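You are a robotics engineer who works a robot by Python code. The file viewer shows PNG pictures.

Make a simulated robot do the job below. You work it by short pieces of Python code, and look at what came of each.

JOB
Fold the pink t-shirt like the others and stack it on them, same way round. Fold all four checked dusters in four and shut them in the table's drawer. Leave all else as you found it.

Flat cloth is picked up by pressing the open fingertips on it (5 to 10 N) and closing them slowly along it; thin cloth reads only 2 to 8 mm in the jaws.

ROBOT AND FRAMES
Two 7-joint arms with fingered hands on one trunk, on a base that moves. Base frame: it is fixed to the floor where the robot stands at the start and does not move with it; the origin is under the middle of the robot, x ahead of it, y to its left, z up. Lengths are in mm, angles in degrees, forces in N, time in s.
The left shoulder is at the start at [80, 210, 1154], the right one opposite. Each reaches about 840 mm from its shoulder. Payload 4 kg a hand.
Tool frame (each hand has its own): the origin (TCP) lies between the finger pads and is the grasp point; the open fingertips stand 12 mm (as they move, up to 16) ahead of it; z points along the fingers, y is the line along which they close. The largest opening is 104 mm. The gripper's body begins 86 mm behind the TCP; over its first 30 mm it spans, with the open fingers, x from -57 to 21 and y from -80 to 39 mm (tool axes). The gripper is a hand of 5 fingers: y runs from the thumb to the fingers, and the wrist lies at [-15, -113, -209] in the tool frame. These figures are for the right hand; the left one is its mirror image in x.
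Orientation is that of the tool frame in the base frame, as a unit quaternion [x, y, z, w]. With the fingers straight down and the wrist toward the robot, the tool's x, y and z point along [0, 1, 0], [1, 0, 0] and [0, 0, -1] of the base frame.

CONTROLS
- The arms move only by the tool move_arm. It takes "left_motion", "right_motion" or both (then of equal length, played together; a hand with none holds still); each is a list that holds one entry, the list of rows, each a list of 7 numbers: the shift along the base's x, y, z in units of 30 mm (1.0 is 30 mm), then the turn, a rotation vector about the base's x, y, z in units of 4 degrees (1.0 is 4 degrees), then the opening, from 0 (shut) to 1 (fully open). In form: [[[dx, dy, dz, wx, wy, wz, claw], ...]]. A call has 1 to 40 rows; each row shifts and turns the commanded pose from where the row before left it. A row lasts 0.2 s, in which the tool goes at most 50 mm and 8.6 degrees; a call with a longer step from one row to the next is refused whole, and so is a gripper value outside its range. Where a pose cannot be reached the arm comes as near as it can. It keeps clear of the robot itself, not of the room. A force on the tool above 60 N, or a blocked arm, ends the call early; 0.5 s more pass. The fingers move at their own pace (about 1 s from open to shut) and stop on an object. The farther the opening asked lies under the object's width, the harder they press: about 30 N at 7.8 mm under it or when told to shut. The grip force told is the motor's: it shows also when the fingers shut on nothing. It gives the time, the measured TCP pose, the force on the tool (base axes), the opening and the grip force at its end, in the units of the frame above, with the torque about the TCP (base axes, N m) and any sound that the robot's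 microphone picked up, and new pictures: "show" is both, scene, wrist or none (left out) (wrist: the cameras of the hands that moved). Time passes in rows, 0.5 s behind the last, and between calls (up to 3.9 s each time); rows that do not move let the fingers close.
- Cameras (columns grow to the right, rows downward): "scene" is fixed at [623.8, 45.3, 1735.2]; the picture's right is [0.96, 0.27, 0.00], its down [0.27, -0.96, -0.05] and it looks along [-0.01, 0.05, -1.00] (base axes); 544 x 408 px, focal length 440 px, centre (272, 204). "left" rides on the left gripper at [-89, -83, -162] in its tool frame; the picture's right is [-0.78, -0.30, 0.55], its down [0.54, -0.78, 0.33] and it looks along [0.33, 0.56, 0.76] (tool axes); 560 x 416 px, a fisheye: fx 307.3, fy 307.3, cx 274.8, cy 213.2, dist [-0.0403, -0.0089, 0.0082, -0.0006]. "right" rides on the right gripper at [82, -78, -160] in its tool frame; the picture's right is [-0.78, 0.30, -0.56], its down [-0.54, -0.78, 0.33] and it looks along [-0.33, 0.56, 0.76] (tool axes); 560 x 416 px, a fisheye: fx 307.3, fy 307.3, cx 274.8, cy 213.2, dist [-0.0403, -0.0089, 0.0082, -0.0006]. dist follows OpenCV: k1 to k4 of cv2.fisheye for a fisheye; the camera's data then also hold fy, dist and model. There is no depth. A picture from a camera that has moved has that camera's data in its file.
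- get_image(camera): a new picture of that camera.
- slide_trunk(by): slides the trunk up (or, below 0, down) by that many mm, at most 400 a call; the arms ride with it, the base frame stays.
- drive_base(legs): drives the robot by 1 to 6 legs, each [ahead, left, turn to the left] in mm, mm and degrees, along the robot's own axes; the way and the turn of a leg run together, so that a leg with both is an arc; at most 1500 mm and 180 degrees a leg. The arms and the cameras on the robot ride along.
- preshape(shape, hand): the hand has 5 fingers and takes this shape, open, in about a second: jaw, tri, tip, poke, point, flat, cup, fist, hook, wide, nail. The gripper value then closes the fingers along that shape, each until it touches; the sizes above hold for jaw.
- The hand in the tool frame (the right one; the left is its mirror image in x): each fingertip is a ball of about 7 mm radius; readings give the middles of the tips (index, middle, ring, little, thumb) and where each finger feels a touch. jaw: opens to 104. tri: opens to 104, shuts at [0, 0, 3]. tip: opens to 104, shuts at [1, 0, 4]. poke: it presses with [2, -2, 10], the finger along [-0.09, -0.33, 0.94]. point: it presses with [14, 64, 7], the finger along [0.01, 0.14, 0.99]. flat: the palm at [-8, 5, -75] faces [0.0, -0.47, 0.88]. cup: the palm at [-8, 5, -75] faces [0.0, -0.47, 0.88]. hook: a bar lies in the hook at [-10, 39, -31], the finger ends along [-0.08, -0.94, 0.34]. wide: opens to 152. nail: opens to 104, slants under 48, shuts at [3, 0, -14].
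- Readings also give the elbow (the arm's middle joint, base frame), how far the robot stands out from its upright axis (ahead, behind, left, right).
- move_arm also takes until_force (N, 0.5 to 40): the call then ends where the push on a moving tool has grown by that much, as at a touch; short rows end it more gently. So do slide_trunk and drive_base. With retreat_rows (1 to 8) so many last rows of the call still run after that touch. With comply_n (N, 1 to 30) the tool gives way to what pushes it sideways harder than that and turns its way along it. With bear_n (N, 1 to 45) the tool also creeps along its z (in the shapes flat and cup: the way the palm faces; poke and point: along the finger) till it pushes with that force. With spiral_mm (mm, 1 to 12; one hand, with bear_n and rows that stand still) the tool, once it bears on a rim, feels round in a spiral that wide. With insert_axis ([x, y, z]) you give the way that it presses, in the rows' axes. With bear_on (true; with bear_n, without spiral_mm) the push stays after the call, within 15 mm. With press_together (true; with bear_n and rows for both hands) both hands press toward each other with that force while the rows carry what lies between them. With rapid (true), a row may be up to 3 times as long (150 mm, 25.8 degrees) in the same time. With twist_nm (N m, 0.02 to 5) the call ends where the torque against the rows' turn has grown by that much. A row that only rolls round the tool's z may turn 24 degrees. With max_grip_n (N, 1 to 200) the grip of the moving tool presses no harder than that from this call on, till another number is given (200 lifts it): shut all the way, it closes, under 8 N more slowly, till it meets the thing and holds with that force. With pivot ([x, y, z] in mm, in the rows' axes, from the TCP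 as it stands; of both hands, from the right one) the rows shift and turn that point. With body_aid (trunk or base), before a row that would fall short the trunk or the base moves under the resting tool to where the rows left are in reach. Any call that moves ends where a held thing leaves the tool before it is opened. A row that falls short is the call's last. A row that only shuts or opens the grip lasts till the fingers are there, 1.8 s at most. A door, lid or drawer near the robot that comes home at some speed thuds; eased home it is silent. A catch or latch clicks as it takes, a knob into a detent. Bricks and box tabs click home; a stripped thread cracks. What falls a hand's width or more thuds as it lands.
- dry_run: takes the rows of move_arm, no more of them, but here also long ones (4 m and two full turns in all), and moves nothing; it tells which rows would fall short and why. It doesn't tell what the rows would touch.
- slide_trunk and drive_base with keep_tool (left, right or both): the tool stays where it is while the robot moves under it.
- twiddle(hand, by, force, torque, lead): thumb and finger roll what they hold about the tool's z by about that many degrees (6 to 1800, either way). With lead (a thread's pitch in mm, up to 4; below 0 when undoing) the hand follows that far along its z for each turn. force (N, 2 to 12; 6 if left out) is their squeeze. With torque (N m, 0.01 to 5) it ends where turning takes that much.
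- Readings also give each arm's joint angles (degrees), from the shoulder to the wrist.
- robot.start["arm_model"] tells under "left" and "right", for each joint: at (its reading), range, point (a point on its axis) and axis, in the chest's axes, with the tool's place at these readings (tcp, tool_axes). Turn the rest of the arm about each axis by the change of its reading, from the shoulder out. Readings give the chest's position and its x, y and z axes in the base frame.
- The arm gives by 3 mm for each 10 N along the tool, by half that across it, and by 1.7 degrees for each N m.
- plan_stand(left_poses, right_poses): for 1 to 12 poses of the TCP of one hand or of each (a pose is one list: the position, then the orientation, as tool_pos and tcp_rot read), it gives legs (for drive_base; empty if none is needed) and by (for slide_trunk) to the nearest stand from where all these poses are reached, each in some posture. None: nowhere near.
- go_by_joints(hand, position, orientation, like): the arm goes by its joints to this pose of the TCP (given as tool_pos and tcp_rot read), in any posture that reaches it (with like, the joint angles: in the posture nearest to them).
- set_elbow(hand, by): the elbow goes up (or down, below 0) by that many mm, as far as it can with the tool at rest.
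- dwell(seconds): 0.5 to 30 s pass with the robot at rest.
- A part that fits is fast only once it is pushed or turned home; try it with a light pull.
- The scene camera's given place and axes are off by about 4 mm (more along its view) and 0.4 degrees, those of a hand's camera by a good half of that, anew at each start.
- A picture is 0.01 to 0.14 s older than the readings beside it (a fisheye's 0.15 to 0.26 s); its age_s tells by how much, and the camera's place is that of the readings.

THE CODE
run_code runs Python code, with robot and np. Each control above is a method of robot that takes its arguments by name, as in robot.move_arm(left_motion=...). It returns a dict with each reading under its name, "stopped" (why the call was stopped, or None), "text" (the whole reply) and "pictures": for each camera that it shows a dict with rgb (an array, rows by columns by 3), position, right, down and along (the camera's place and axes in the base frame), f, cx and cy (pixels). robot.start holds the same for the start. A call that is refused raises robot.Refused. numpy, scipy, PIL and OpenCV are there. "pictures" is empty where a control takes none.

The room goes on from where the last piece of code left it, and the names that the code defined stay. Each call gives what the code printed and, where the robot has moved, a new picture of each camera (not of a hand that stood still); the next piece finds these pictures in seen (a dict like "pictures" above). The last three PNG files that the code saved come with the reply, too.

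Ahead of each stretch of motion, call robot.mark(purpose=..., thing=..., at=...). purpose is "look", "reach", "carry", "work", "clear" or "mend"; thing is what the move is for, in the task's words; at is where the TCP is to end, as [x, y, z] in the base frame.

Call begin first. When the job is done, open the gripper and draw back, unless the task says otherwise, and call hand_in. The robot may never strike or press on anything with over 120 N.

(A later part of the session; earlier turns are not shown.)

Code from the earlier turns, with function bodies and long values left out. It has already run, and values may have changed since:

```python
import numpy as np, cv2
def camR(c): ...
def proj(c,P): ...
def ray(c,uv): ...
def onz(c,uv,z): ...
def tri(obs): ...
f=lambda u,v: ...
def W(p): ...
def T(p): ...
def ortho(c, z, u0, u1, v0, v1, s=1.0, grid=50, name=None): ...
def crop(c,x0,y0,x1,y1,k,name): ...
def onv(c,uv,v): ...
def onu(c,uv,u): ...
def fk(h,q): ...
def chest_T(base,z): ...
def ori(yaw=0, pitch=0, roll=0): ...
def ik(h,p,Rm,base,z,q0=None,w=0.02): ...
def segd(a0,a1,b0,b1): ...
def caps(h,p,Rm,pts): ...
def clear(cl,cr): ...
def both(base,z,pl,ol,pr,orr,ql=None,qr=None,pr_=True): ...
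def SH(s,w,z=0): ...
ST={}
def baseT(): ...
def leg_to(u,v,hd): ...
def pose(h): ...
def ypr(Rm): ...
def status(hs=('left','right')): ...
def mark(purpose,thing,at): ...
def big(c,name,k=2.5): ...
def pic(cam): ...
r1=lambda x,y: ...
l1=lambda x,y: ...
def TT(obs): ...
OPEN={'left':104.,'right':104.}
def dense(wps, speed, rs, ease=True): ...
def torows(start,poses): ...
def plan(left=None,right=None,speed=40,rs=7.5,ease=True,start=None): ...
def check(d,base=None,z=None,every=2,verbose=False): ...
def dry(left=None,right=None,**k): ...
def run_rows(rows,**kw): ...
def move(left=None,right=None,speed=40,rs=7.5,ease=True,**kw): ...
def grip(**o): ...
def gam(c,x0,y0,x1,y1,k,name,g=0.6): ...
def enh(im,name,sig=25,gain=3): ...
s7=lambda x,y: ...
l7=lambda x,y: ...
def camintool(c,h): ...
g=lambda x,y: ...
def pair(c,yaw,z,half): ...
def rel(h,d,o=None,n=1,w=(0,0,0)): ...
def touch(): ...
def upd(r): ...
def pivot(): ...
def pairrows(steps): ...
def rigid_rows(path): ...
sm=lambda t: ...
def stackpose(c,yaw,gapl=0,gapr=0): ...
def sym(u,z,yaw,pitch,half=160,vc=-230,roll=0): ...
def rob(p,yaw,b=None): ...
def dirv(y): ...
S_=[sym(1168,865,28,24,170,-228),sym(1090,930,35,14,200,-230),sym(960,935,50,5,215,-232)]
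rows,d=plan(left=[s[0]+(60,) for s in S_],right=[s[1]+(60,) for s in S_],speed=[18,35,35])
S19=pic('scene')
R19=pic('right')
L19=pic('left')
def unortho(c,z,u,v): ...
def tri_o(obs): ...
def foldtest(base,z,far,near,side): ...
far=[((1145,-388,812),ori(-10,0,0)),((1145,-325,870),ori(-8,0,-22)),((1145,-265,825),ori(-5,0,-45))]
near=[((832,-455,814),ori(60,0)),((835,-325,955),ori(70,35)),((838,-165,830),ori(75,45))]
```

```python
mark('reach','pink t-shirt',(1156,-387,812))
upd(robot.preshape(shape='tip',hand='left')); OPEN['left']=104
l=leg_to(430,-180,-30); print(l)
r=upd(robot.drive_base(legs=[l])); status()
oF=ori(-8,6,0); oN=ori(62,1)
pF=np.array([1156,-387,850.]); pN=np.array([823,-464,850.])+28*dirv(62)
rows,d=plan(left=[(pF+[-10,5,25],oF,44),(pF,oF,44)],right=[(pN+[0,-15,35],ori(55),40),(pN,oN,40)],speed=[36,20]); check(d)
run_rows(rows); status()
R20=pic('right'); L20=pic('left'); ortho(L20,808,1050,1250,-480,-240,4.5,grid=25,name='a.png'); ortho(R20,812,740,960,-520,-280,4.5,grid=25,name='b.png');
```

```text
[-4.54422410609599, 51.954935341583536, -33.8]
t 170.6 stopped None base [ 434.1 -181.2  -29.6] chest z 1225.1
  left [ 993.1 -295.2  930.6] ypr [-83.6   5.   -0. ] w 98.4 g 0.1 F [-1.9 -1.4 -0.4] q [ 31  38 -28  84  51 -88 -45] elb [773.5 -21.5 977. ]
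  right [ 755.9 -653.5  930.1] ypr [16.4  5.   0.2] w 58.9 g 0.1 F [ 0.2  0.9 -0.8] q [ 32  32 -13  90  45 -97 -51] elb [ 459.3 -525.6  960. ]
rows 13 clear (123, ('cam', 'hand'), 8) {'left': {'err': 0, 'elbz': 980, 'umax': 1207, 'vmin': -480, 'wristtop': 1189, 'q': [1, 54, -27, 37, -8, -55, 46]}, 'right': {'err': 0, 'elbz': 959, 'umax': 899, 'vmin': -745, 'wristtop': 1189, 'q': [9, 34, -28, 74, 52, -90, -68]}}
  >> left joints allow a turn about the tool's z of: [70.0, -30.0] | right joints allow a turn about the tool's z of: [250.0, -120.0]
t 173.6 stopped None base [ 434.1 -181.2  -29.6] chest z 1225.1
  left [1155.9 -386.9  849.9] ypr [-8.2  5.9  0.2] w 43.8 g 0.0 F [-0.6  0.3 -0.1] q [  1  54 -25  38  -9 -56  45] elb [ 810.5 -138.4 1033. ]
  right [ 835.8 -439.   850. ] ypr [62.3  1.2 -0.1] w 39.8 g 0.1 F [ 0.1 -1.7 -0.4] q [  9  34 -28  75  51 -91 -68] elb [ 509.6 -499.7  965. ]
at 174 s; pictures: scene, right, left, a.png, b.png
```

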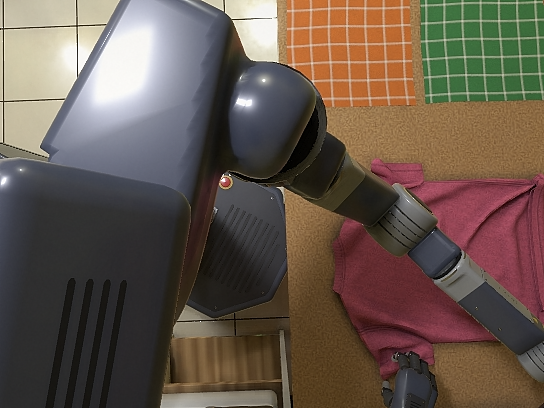

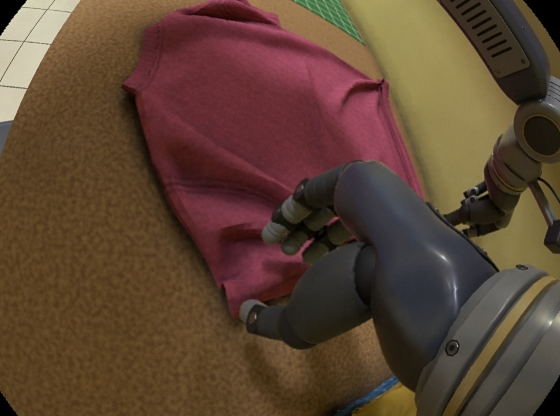

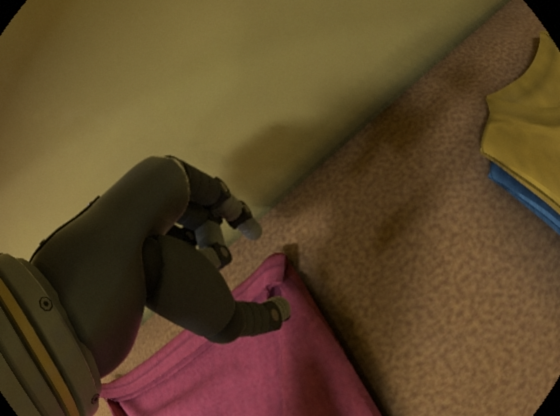

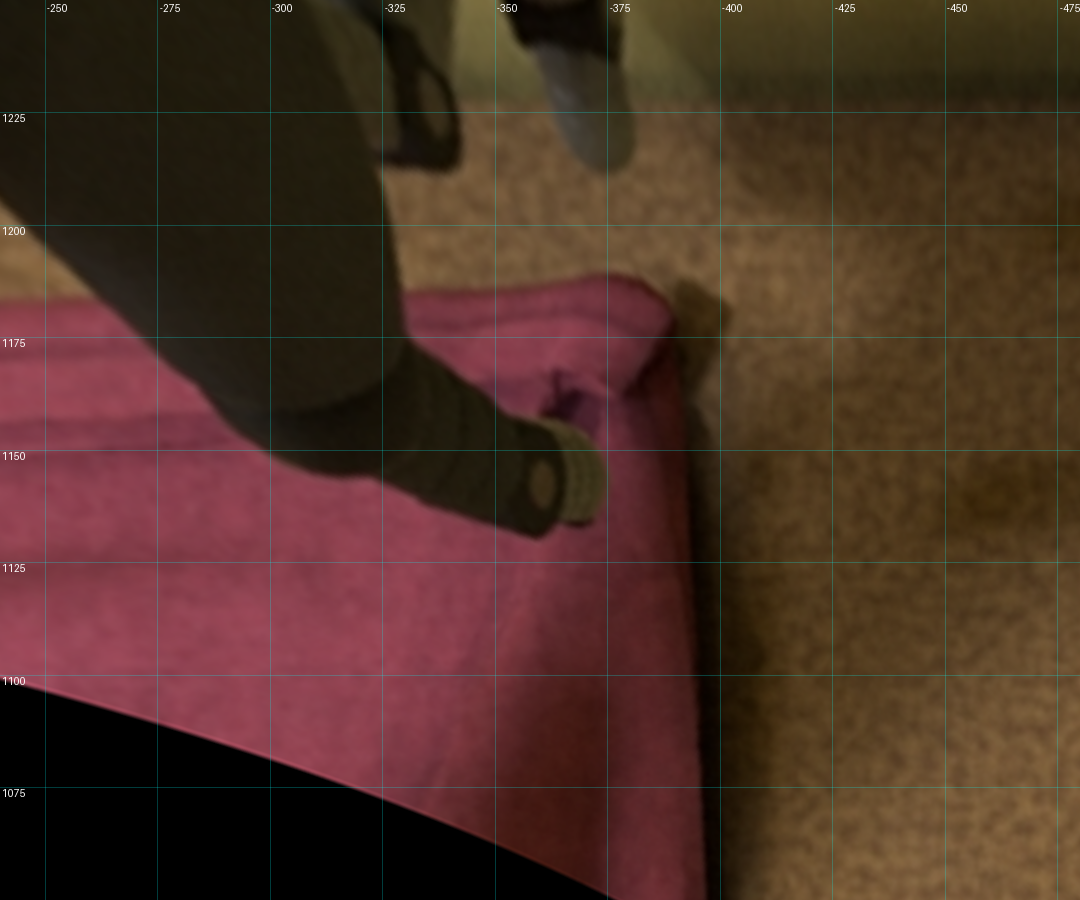

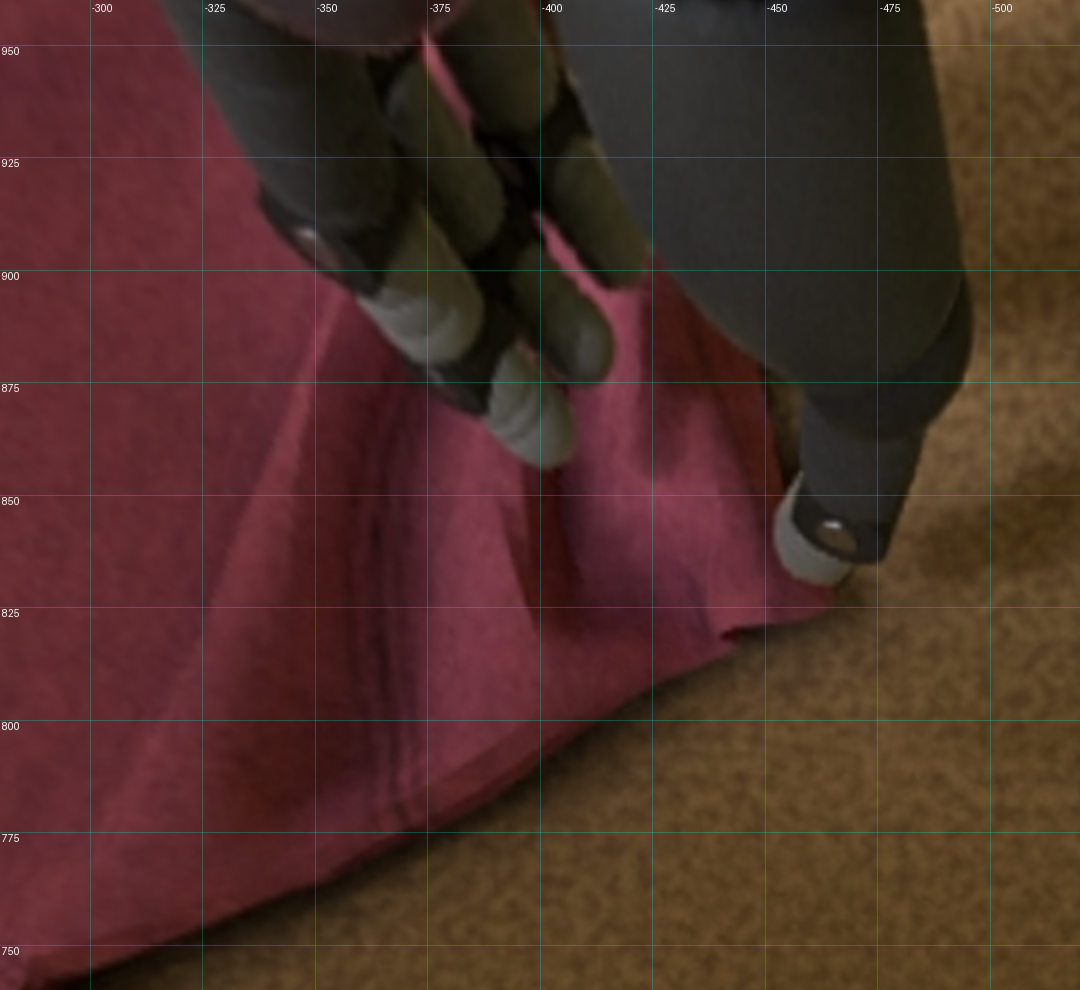

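```python
def pinch(hs,o0,n=7,force=7):
    grip(**{h:[o0[h]]*4 for h in hs},bear_n=force)
    status(hs)
    grip(**{h:list(np.linspace(o0[h],0,n+1)[1:])+[0,0] for h in hs},bear_n=force)
    status(hs); print({h:ST[h+'_fingertips'] for h in hs})
oF=ori(-8,2,0)
move(left=[((1165,-381,819),oF,44)],right=[((842,-433,819),oN,40)],speed=12)
pinch(['left','right'],{'left':44,'right':40},force=6)
crop(pic('right'),150,180,400,380,4,'a.png'); crop(pic('left'),160,180,410,380,4,'b.png');
```

```text
>> left joints allow a turn about the tool's z of: [50.0, -20.0] | right joints allow a turn about the tool's z of: [240.0, -110.0]
  >> left joints allow a turn about the tool's z of: [50.0, -20.0] | right joints allow a turn about the tool's z of: [240.0, -110.0]
t 176.2 stopped None base [ 434.1 -181.2  -29.6] chest z 1225.3
  left [1165.9 -381.6  812.6] ypr [-7.8  2.3 -0.2] w 44.2 g 0.0 F [-0.8 -0.3  4.3] q [ -1  58 -23  23  -7 -48  44] elb [ 820.5 -153.1 1052.9]
  right [ 842.1 -433.1  812.4] ypr [61.8  1.1  0.1] w 39.2 g 0.1 F [-3.4 -1.5  5.7] q [  7  32 -28  69  51 -85 -72] elb [ 507.4 -493.7  962. ]
  >> left joints allow a turn about the tool's z of: [50.0, -10.0] | right joints allow a turn about the tool's z of: [230.0, -110.0]
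t 180.5 stopped None base [ 434.1 -181.2  -29.6] chest z 1225.2
  left [1165.7 -381.9  810.6] ypr [-7.8  2.4 -0.2] w 6.6 g 30.2 F [-1.4 -0.3  6.5] q [ -1  59 -23  22  -7 -47  44] elb [ 820.2 -154.1 1053. ]
  right [ 841.5 -431.6  812.1] ypr [61.9  1.5  0.2] w 6.4 g 30.3 F [-2.8 -0.8  7.2] q [  7  32 -28  68  51 -85 -72] elb [ 507.7 -492.8  962. ]
{'left': [[-2.6, 5.5, 3.1], [8.8, -1.6, -58.5], [24.9, -5.7, -65.0], [36.7, -4.7, -70.9], [0.3, -7.8, 1.0]], 'right': [[3.3, 12.2, 4.3], [-10.6, 10.0, 3.3], [-28.3, 6.9, 0.0], [-42.2, 8.6, -11.7], [0.2, -1.5, -0.8]]}
at 181 s; pictures: scene, right, left, a.png, b.png
```

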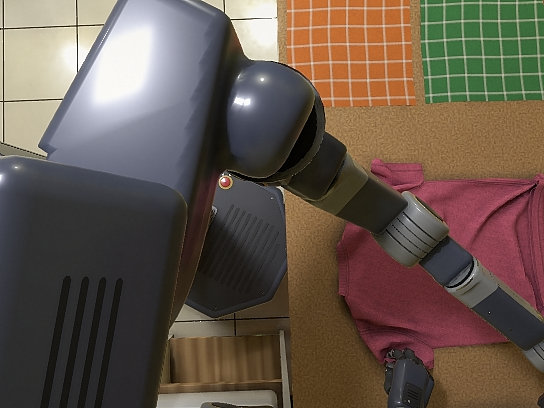

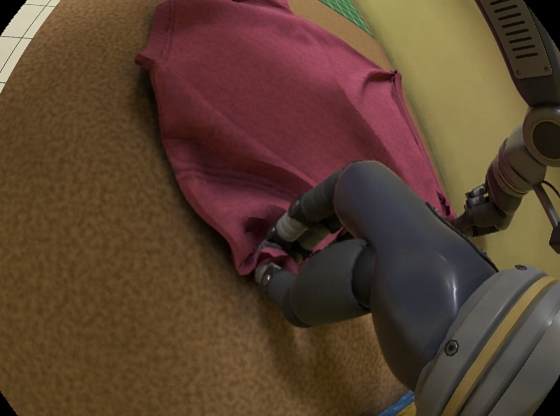

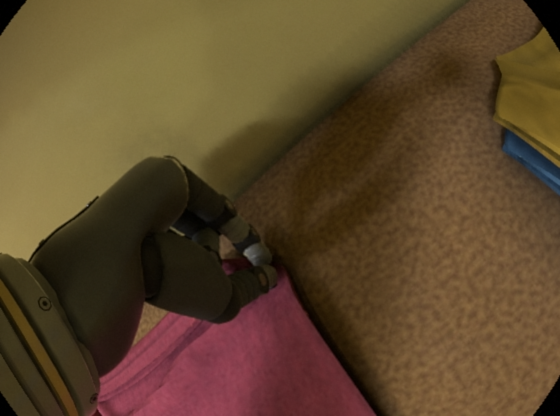

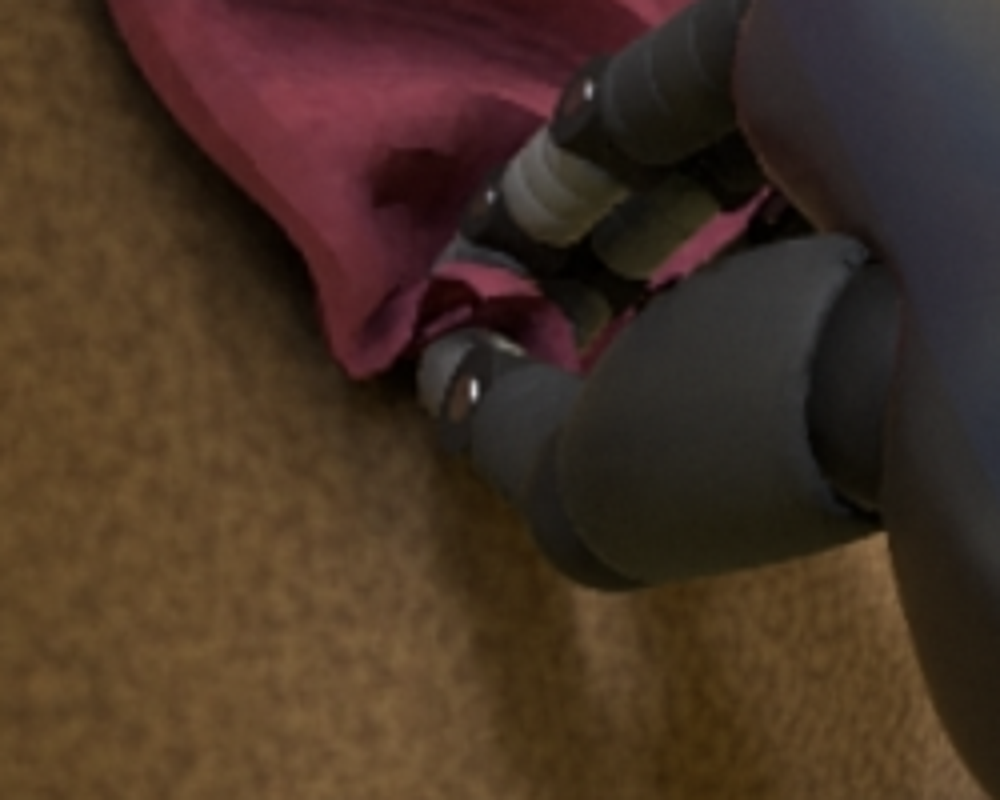

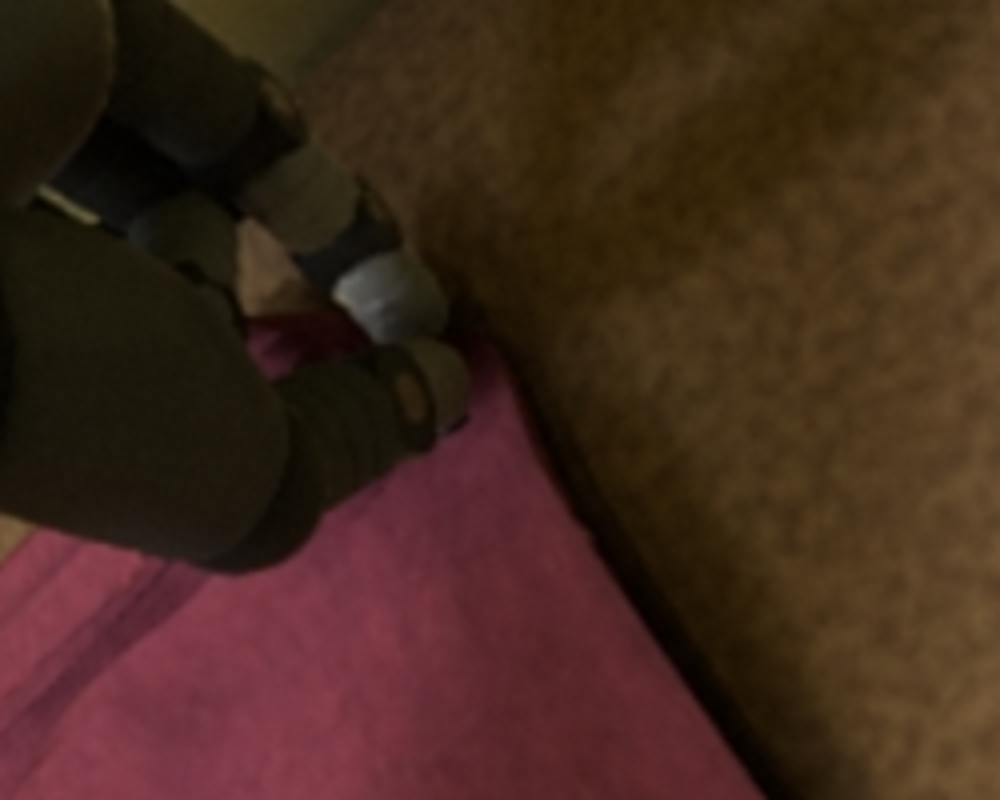

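```python
mark('work','pink t-shirt',(850,-185,832))
wl=[((1165,-372,845),ori(-8,2,-8),0),((1163,-335,868),ori(-8,2,-22),0)]
wr=[((842,-410,890),ori(66,14),0),((845,-335,940),ori(70,32),0)]
rows,d=plan(left=wl,right=wr,speed=20,rs=5); check(d)
run_rows(rows); status()
big(pic('right'),'a.png',2); big(pic('left'),'b.png',2)
```

```text
rows 10 clear (122, ('fore', 'hand'), 9) {'left': {'err': 0, 'elbz': 999, 'umax': 1221, 'vmin': -473, 'wristtop': 1113, 'q': [14, 45, -14, 52, 15, -53, 25]}, 'right': {'err': 0, 'elbz': 958, 'umax': 903, 'vmin': -616, 'wristtop': 1128, 'q': [2, 31, -19, 77, 78, -88, -73]}}
  >> left joints allow a turn about the tool's z of: [60.0, -70.0] | right joints allow a turn about the tool's z of: [150.0, -120.0]
t 184.1 stopped None base [ 434.1 -181.2  -29.6] chest z 1225.1
  left [1163.4 -333.5  864.9] ypr [ -8.2   1.9 -22. ] w 4.6 g 30.6 F [-1.2 -0.8  0.1] q [ 13  44 -13  53  15 -53  25] elb [793.8 -85.8 997. ]
  right [ 845.9 -335.9  934.8] ypr [70.1 31.6 -0.1] w 2.2 g 30.1 F [-1.4  0.1 -1.1] q [  2  30 -19  77  77 -89 -73] elb [ 508.1 -475.1  956. ]
at 184 s; pictures: scene, right, left, a.png, b.png
```

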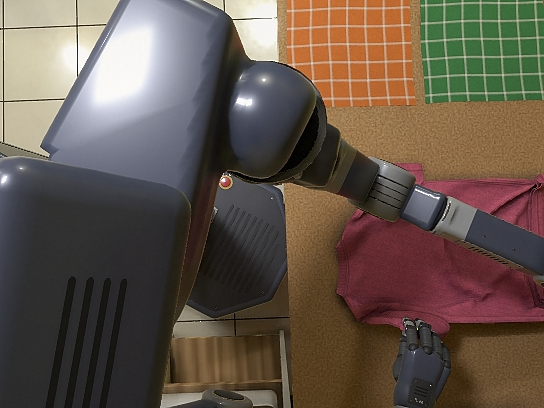

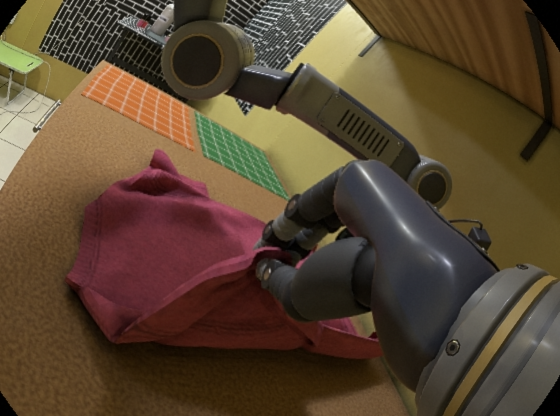

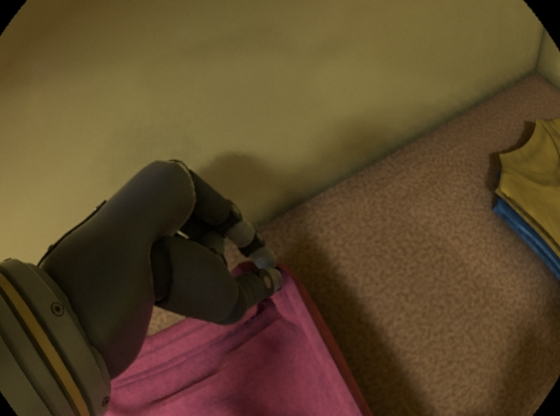

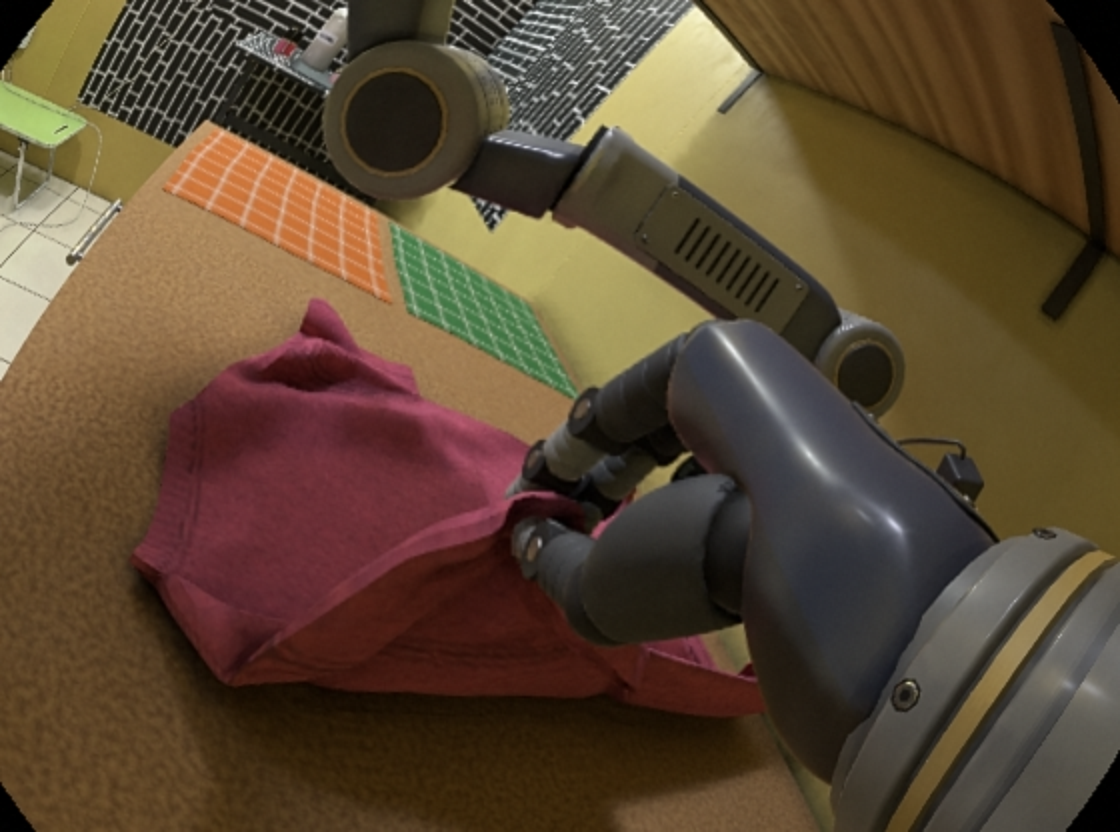

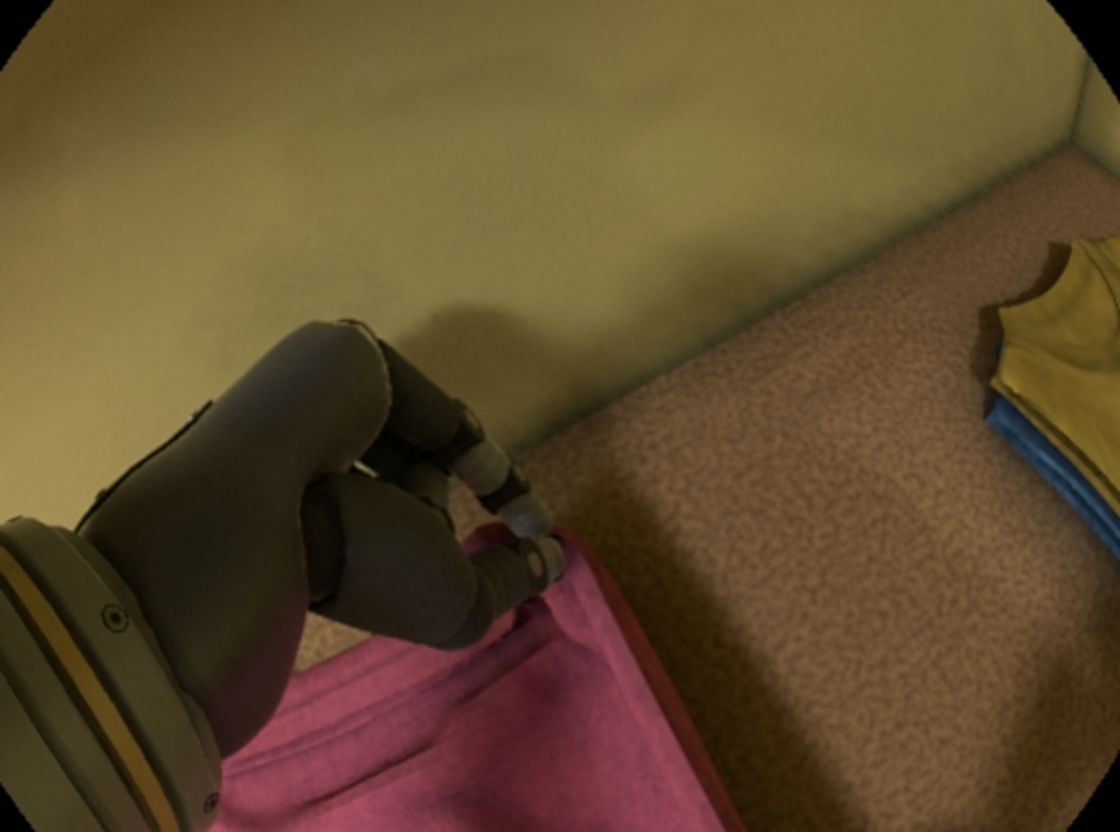

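```python
wl=[((1162,-300,858),ori(-8,2,-34),0),((1162,-278,832),ori(-8,2,-42),0)]
wr=[((850,-255,910),ori(74,40),0),((855,-200,845),ori(76,42),0)]
rows,d=plan(left=wl,right=wr,speed=20,rs=5); check(d)
run_rows(rows); status()
S21=pic('scene'); ortho(S21,808,680,1220,-500,30,1.9,name='a.png'); big(pic('left'),'b.png',2)
```

```text
rows 10 clear (80, ('fore', 'hand'), 8) {'left': {'err': 0, 'elbz': 975, 'umax': 1223, 'vmin': -353, 'wristtop': 1107, 'q': [22, 37, -4, 48, 47, -47, -3]}, 'right': {'err': 0, 'elbz': 950, 'umax': 907, 'vmin': -578, 'wristtop': 1109, 'q': [-16, 28, -19, 54, 90, -72, -96]}}
  >> left joints allow a turn about the tool's z of: [40.0, -90.0] | right joints allow a turn about the tool's z of: [250.0, -90.0]
t 191.4 stopped None base [ 434.1 -181.2  -29.6] chest z 1225.1
  left [1160.8 -278.2  831.3] ypr [ -7.8   2.  -42. ] w 4.6 g 30.4 F [-0.3 -0.7  0.1] q [ 22  37  -5  50  46 -47  -2] elb [766.5 -52.9 973. ]
  right [ 855.  -200.4  844.2] ypr [75.5 41.9  0.5] w 1.3 g 29.9 F [-0.4 -0.9  0.1] q [-16  27 -19  56  90 -73 -95] elb [ 512.7 -434.5  950. ]
at 192 s; pictures: scene, right, left, a.png, b.png
```

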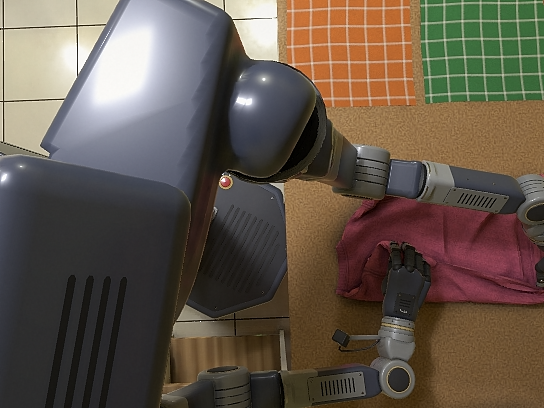

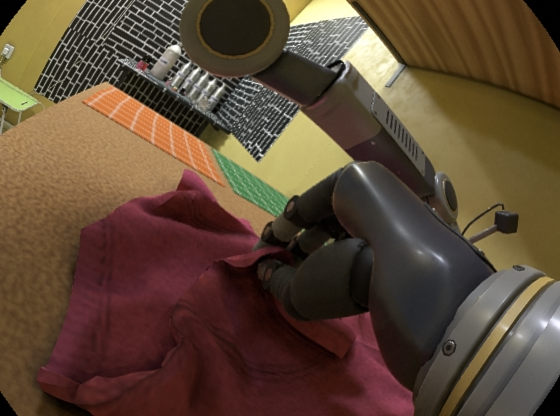

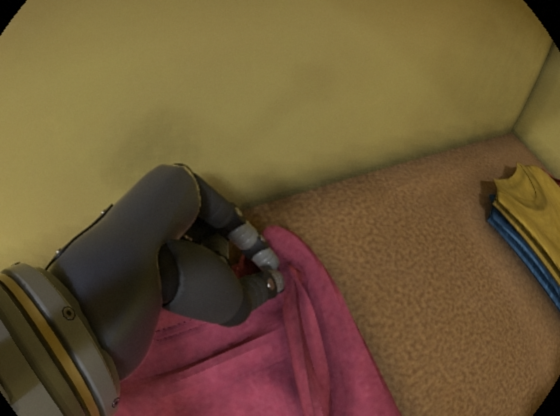

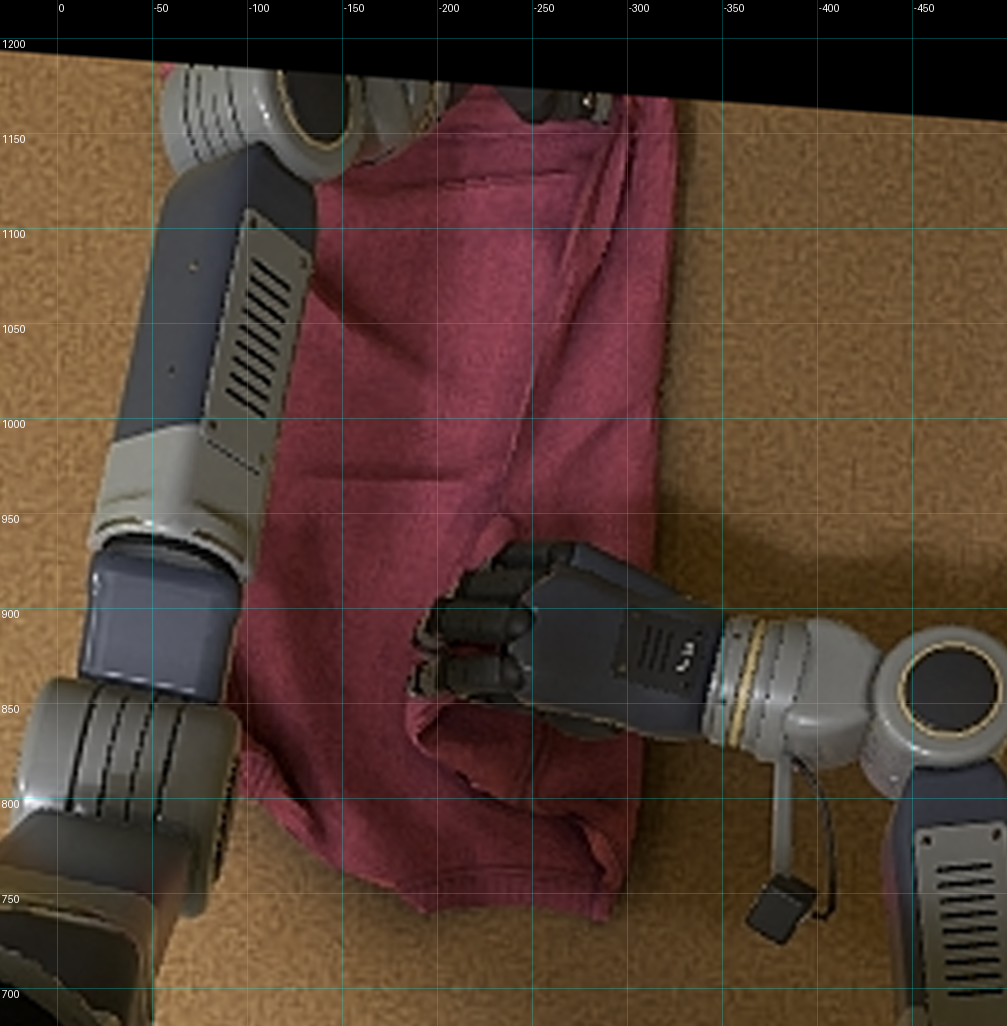

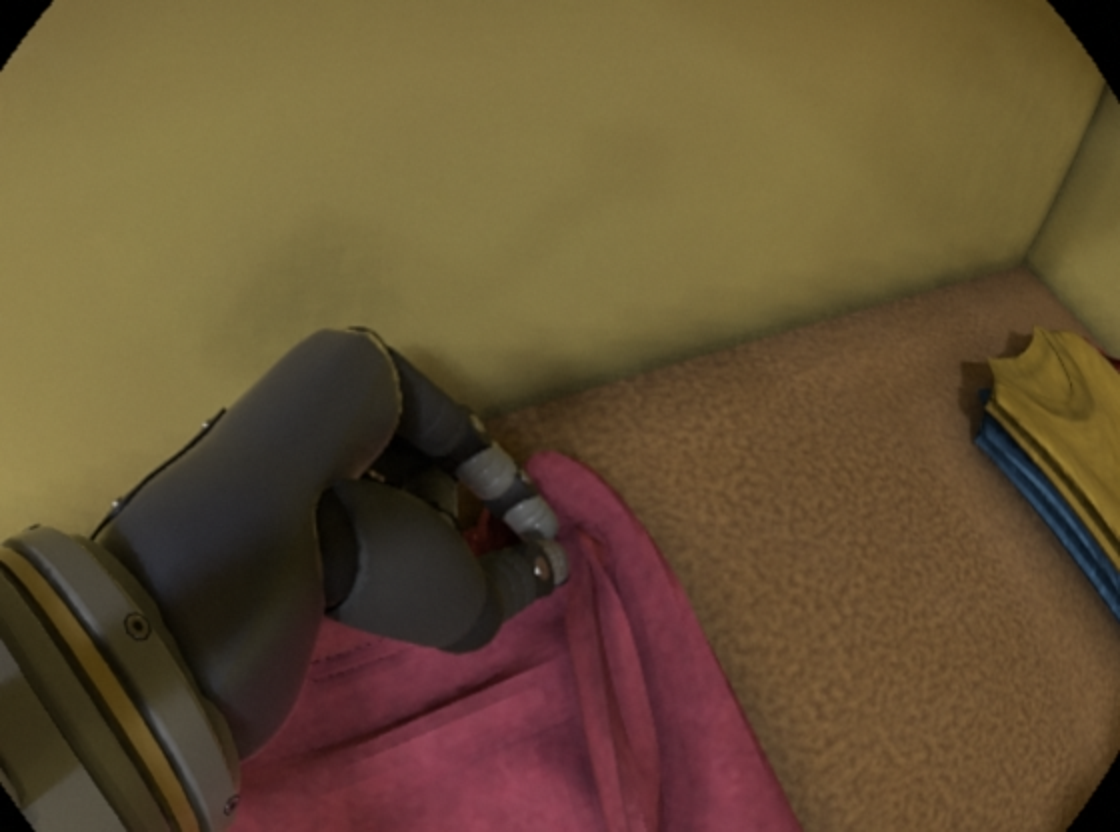

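```python
R21=pic('right'); gam(R21,0,160,420,416,3,'a.png',0.6); enh(ortho(S21,812,700,1000,-380,-120,4,grid=0),'b.png',30,2.2)
```

```text
at 196 s; pictures: a.png, b.png
```

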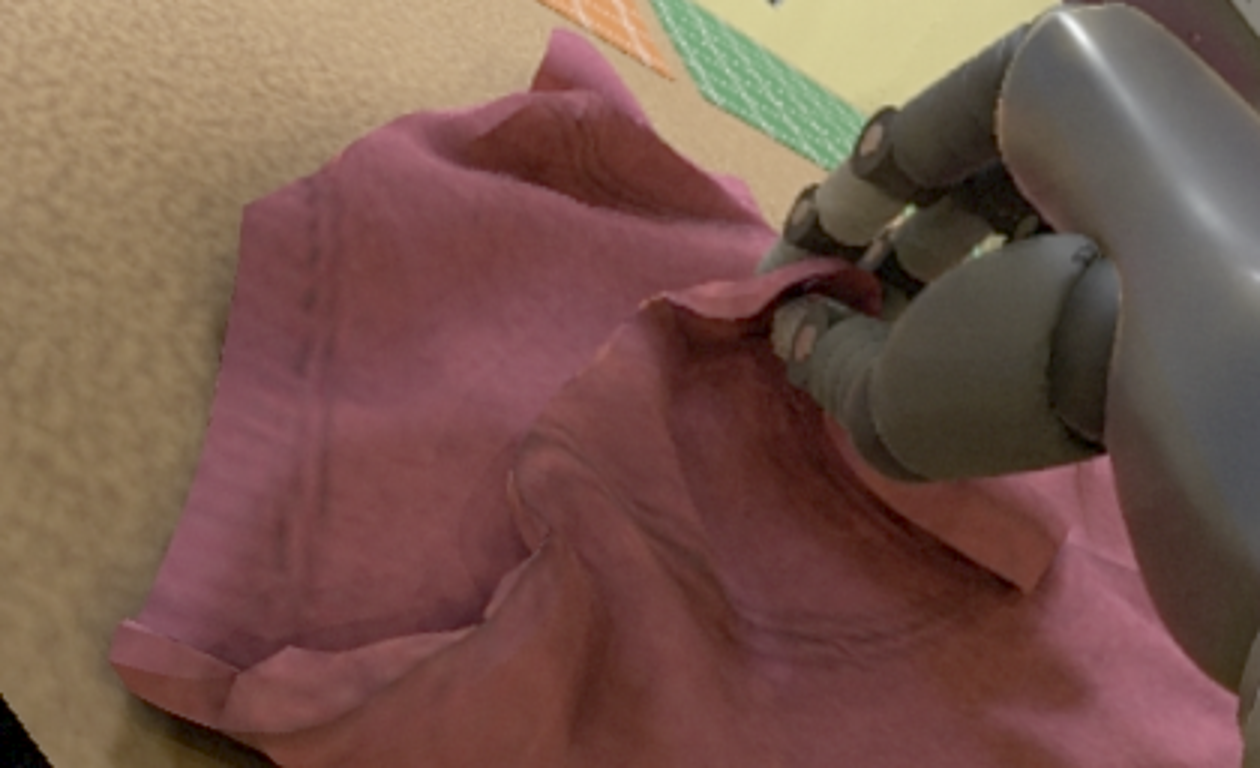

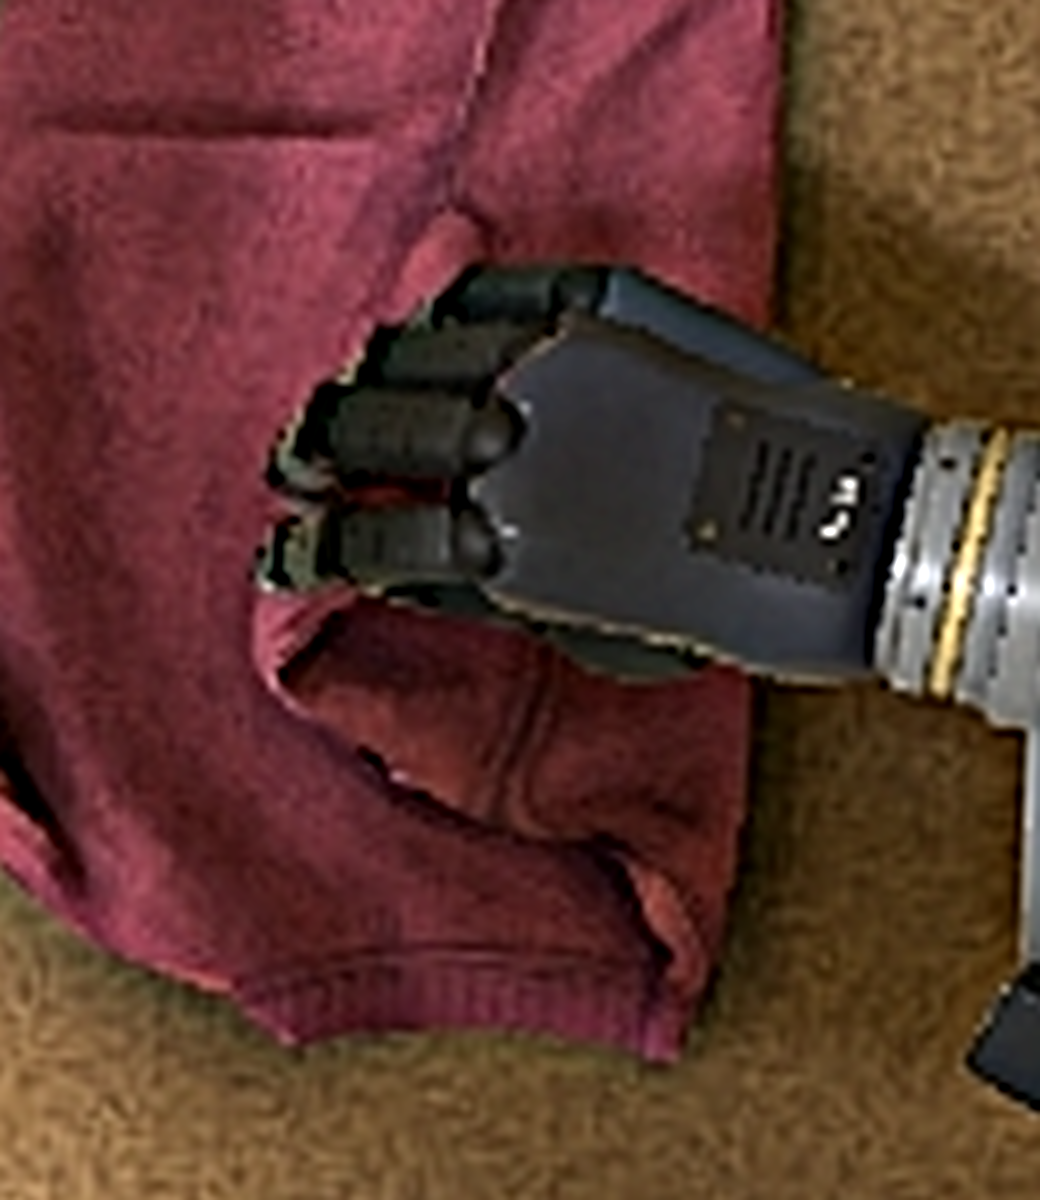

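```python
mark('mend','pink t-shirt',(845,-250,838))
wr=[((848,-270,915),ori(72,30),0),((835,-360,925),ori(68,20),0),((828,-420,880),ori(66,12),0)]
rows,d=plan(right=wr,speed=22,rs=5); check(d)
run_rows(rows); status(['right'])
S21=pic('scene'); ortho(S21,808,680,1220,-500,30,1.9,name='a.png'); gam(pic('right'),0,160,420,416,3,'b.png',0.6)
```

```text
rows 14 clear (81, ('fore', 'hand'), 0) {'right': {'err': 0, 'elbz': 950, 'umax': 906, 'vmin': -619, 'wristtop': 1144, 'q': [8, 32, -22, 76, 60, -94, -73]}}
  >> right joints allow a turn about the tool's z of: [160.0, -120.0]
t 199.5 stopped None base [ 434.1 -181.2  -29.6] chest z 1225.4
  right [ 828.7 -420.8  879.7] ypr [66.4 12.  -0.1] w 1.1 g 29.6 F [ 3.   0.1 -1. ] q [  9  32 -23  76  61 -94 -73] elb [ 503.6 -495.7  961. ]
at 200 s; pictures: scene, right, a.png, b.png
```

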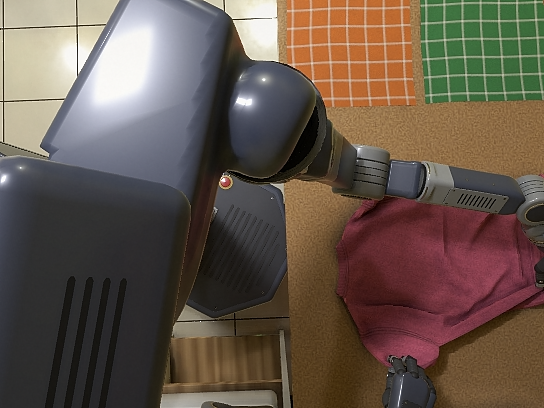

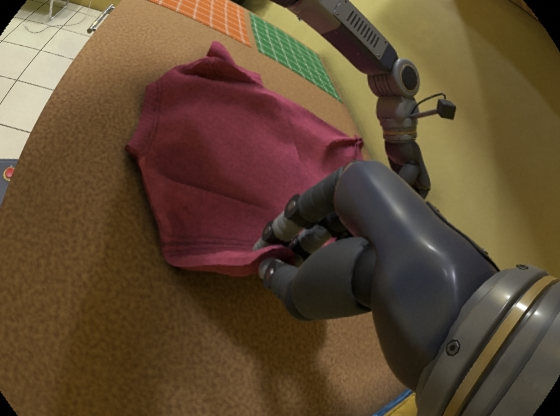

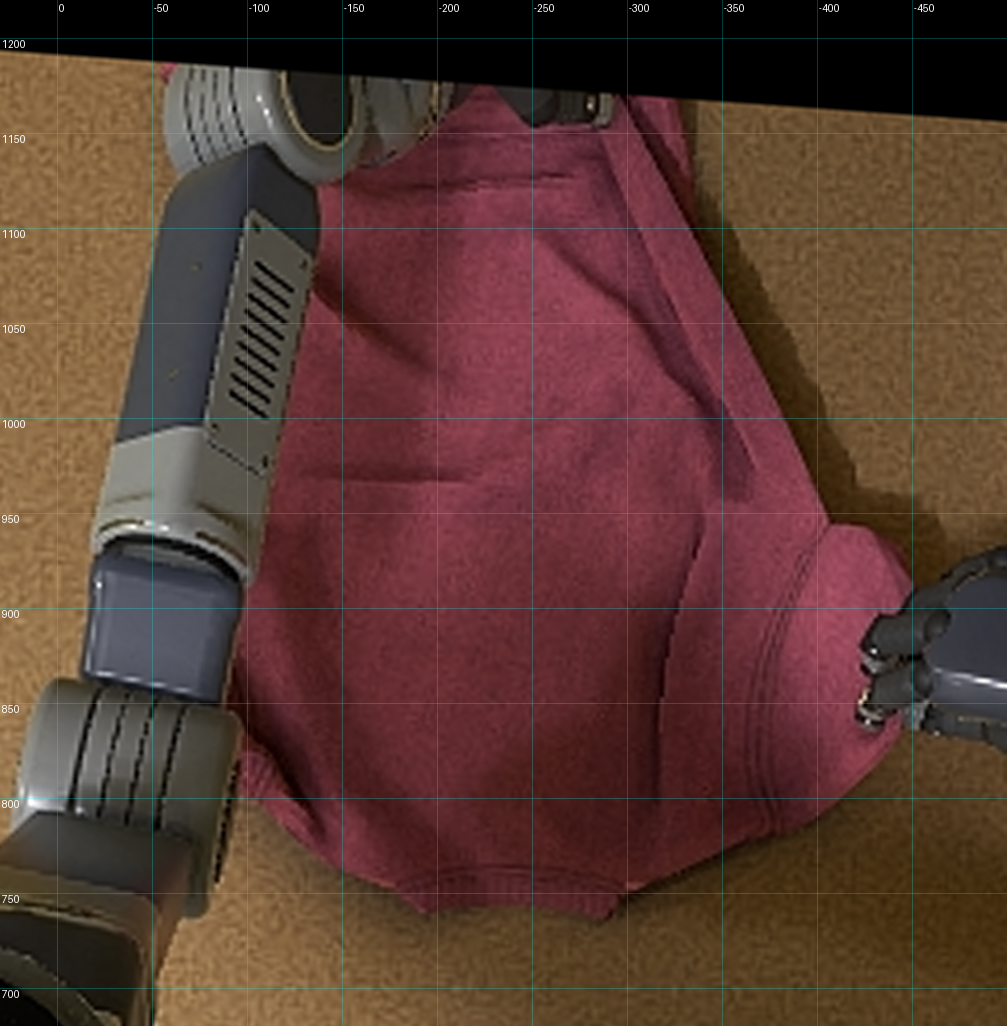

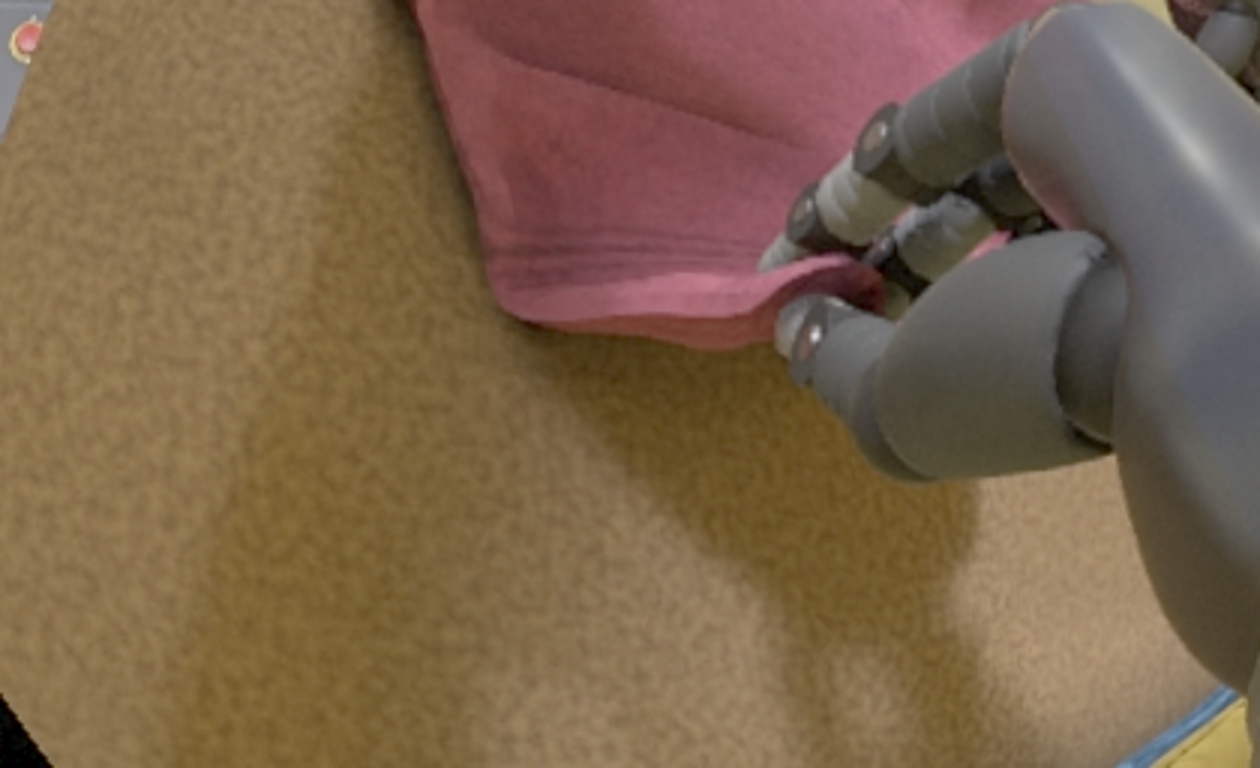

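```python
mark('work','pink t-shirt',(842,-250,834))
wr=[((834,-345,912),ori(70,16),0),((840,-285,885),ori(72,20),0),((842,-250,836),ori(74,20),0)]
rows,d=plan(right=wr,speed=20,rs=5); check(d)
run_rows(rows); status(['right'])
S21=pic('scene'); ortho(S21,812,680,1220,-500,30,1.9,name='a.png'); gam(pic('right'),0,160,420,416,3,'b.png',0.6)
```

```text
rows 12 clear (108, ('fore', 'hand'), 10) {'right': {'err': 0, 'elbz': 952, 'umax': 898, 'vmin': -612, 'wristtop': 1142, 'q': [-9, 28, -27, 69, 67, -75, -75]}}
  >> right joints allow a turn about the tool's z of: [250.0, -120.0]
t 203.1 stopped None base [ 434.1 -181.2  -29.6] chest z 1225.4
  right [ 841.5 -249.   836.7] ypr [73.6 20.   0.2] w 1.0 g 29.8 F [ 0.6 -2.8 -1.7] q [ -9  27 -26  70  66 -76 -74] elb [ 507.8 -449.8  950. ]
at 204 s; pictures: scene, right, a.png, b.png
```

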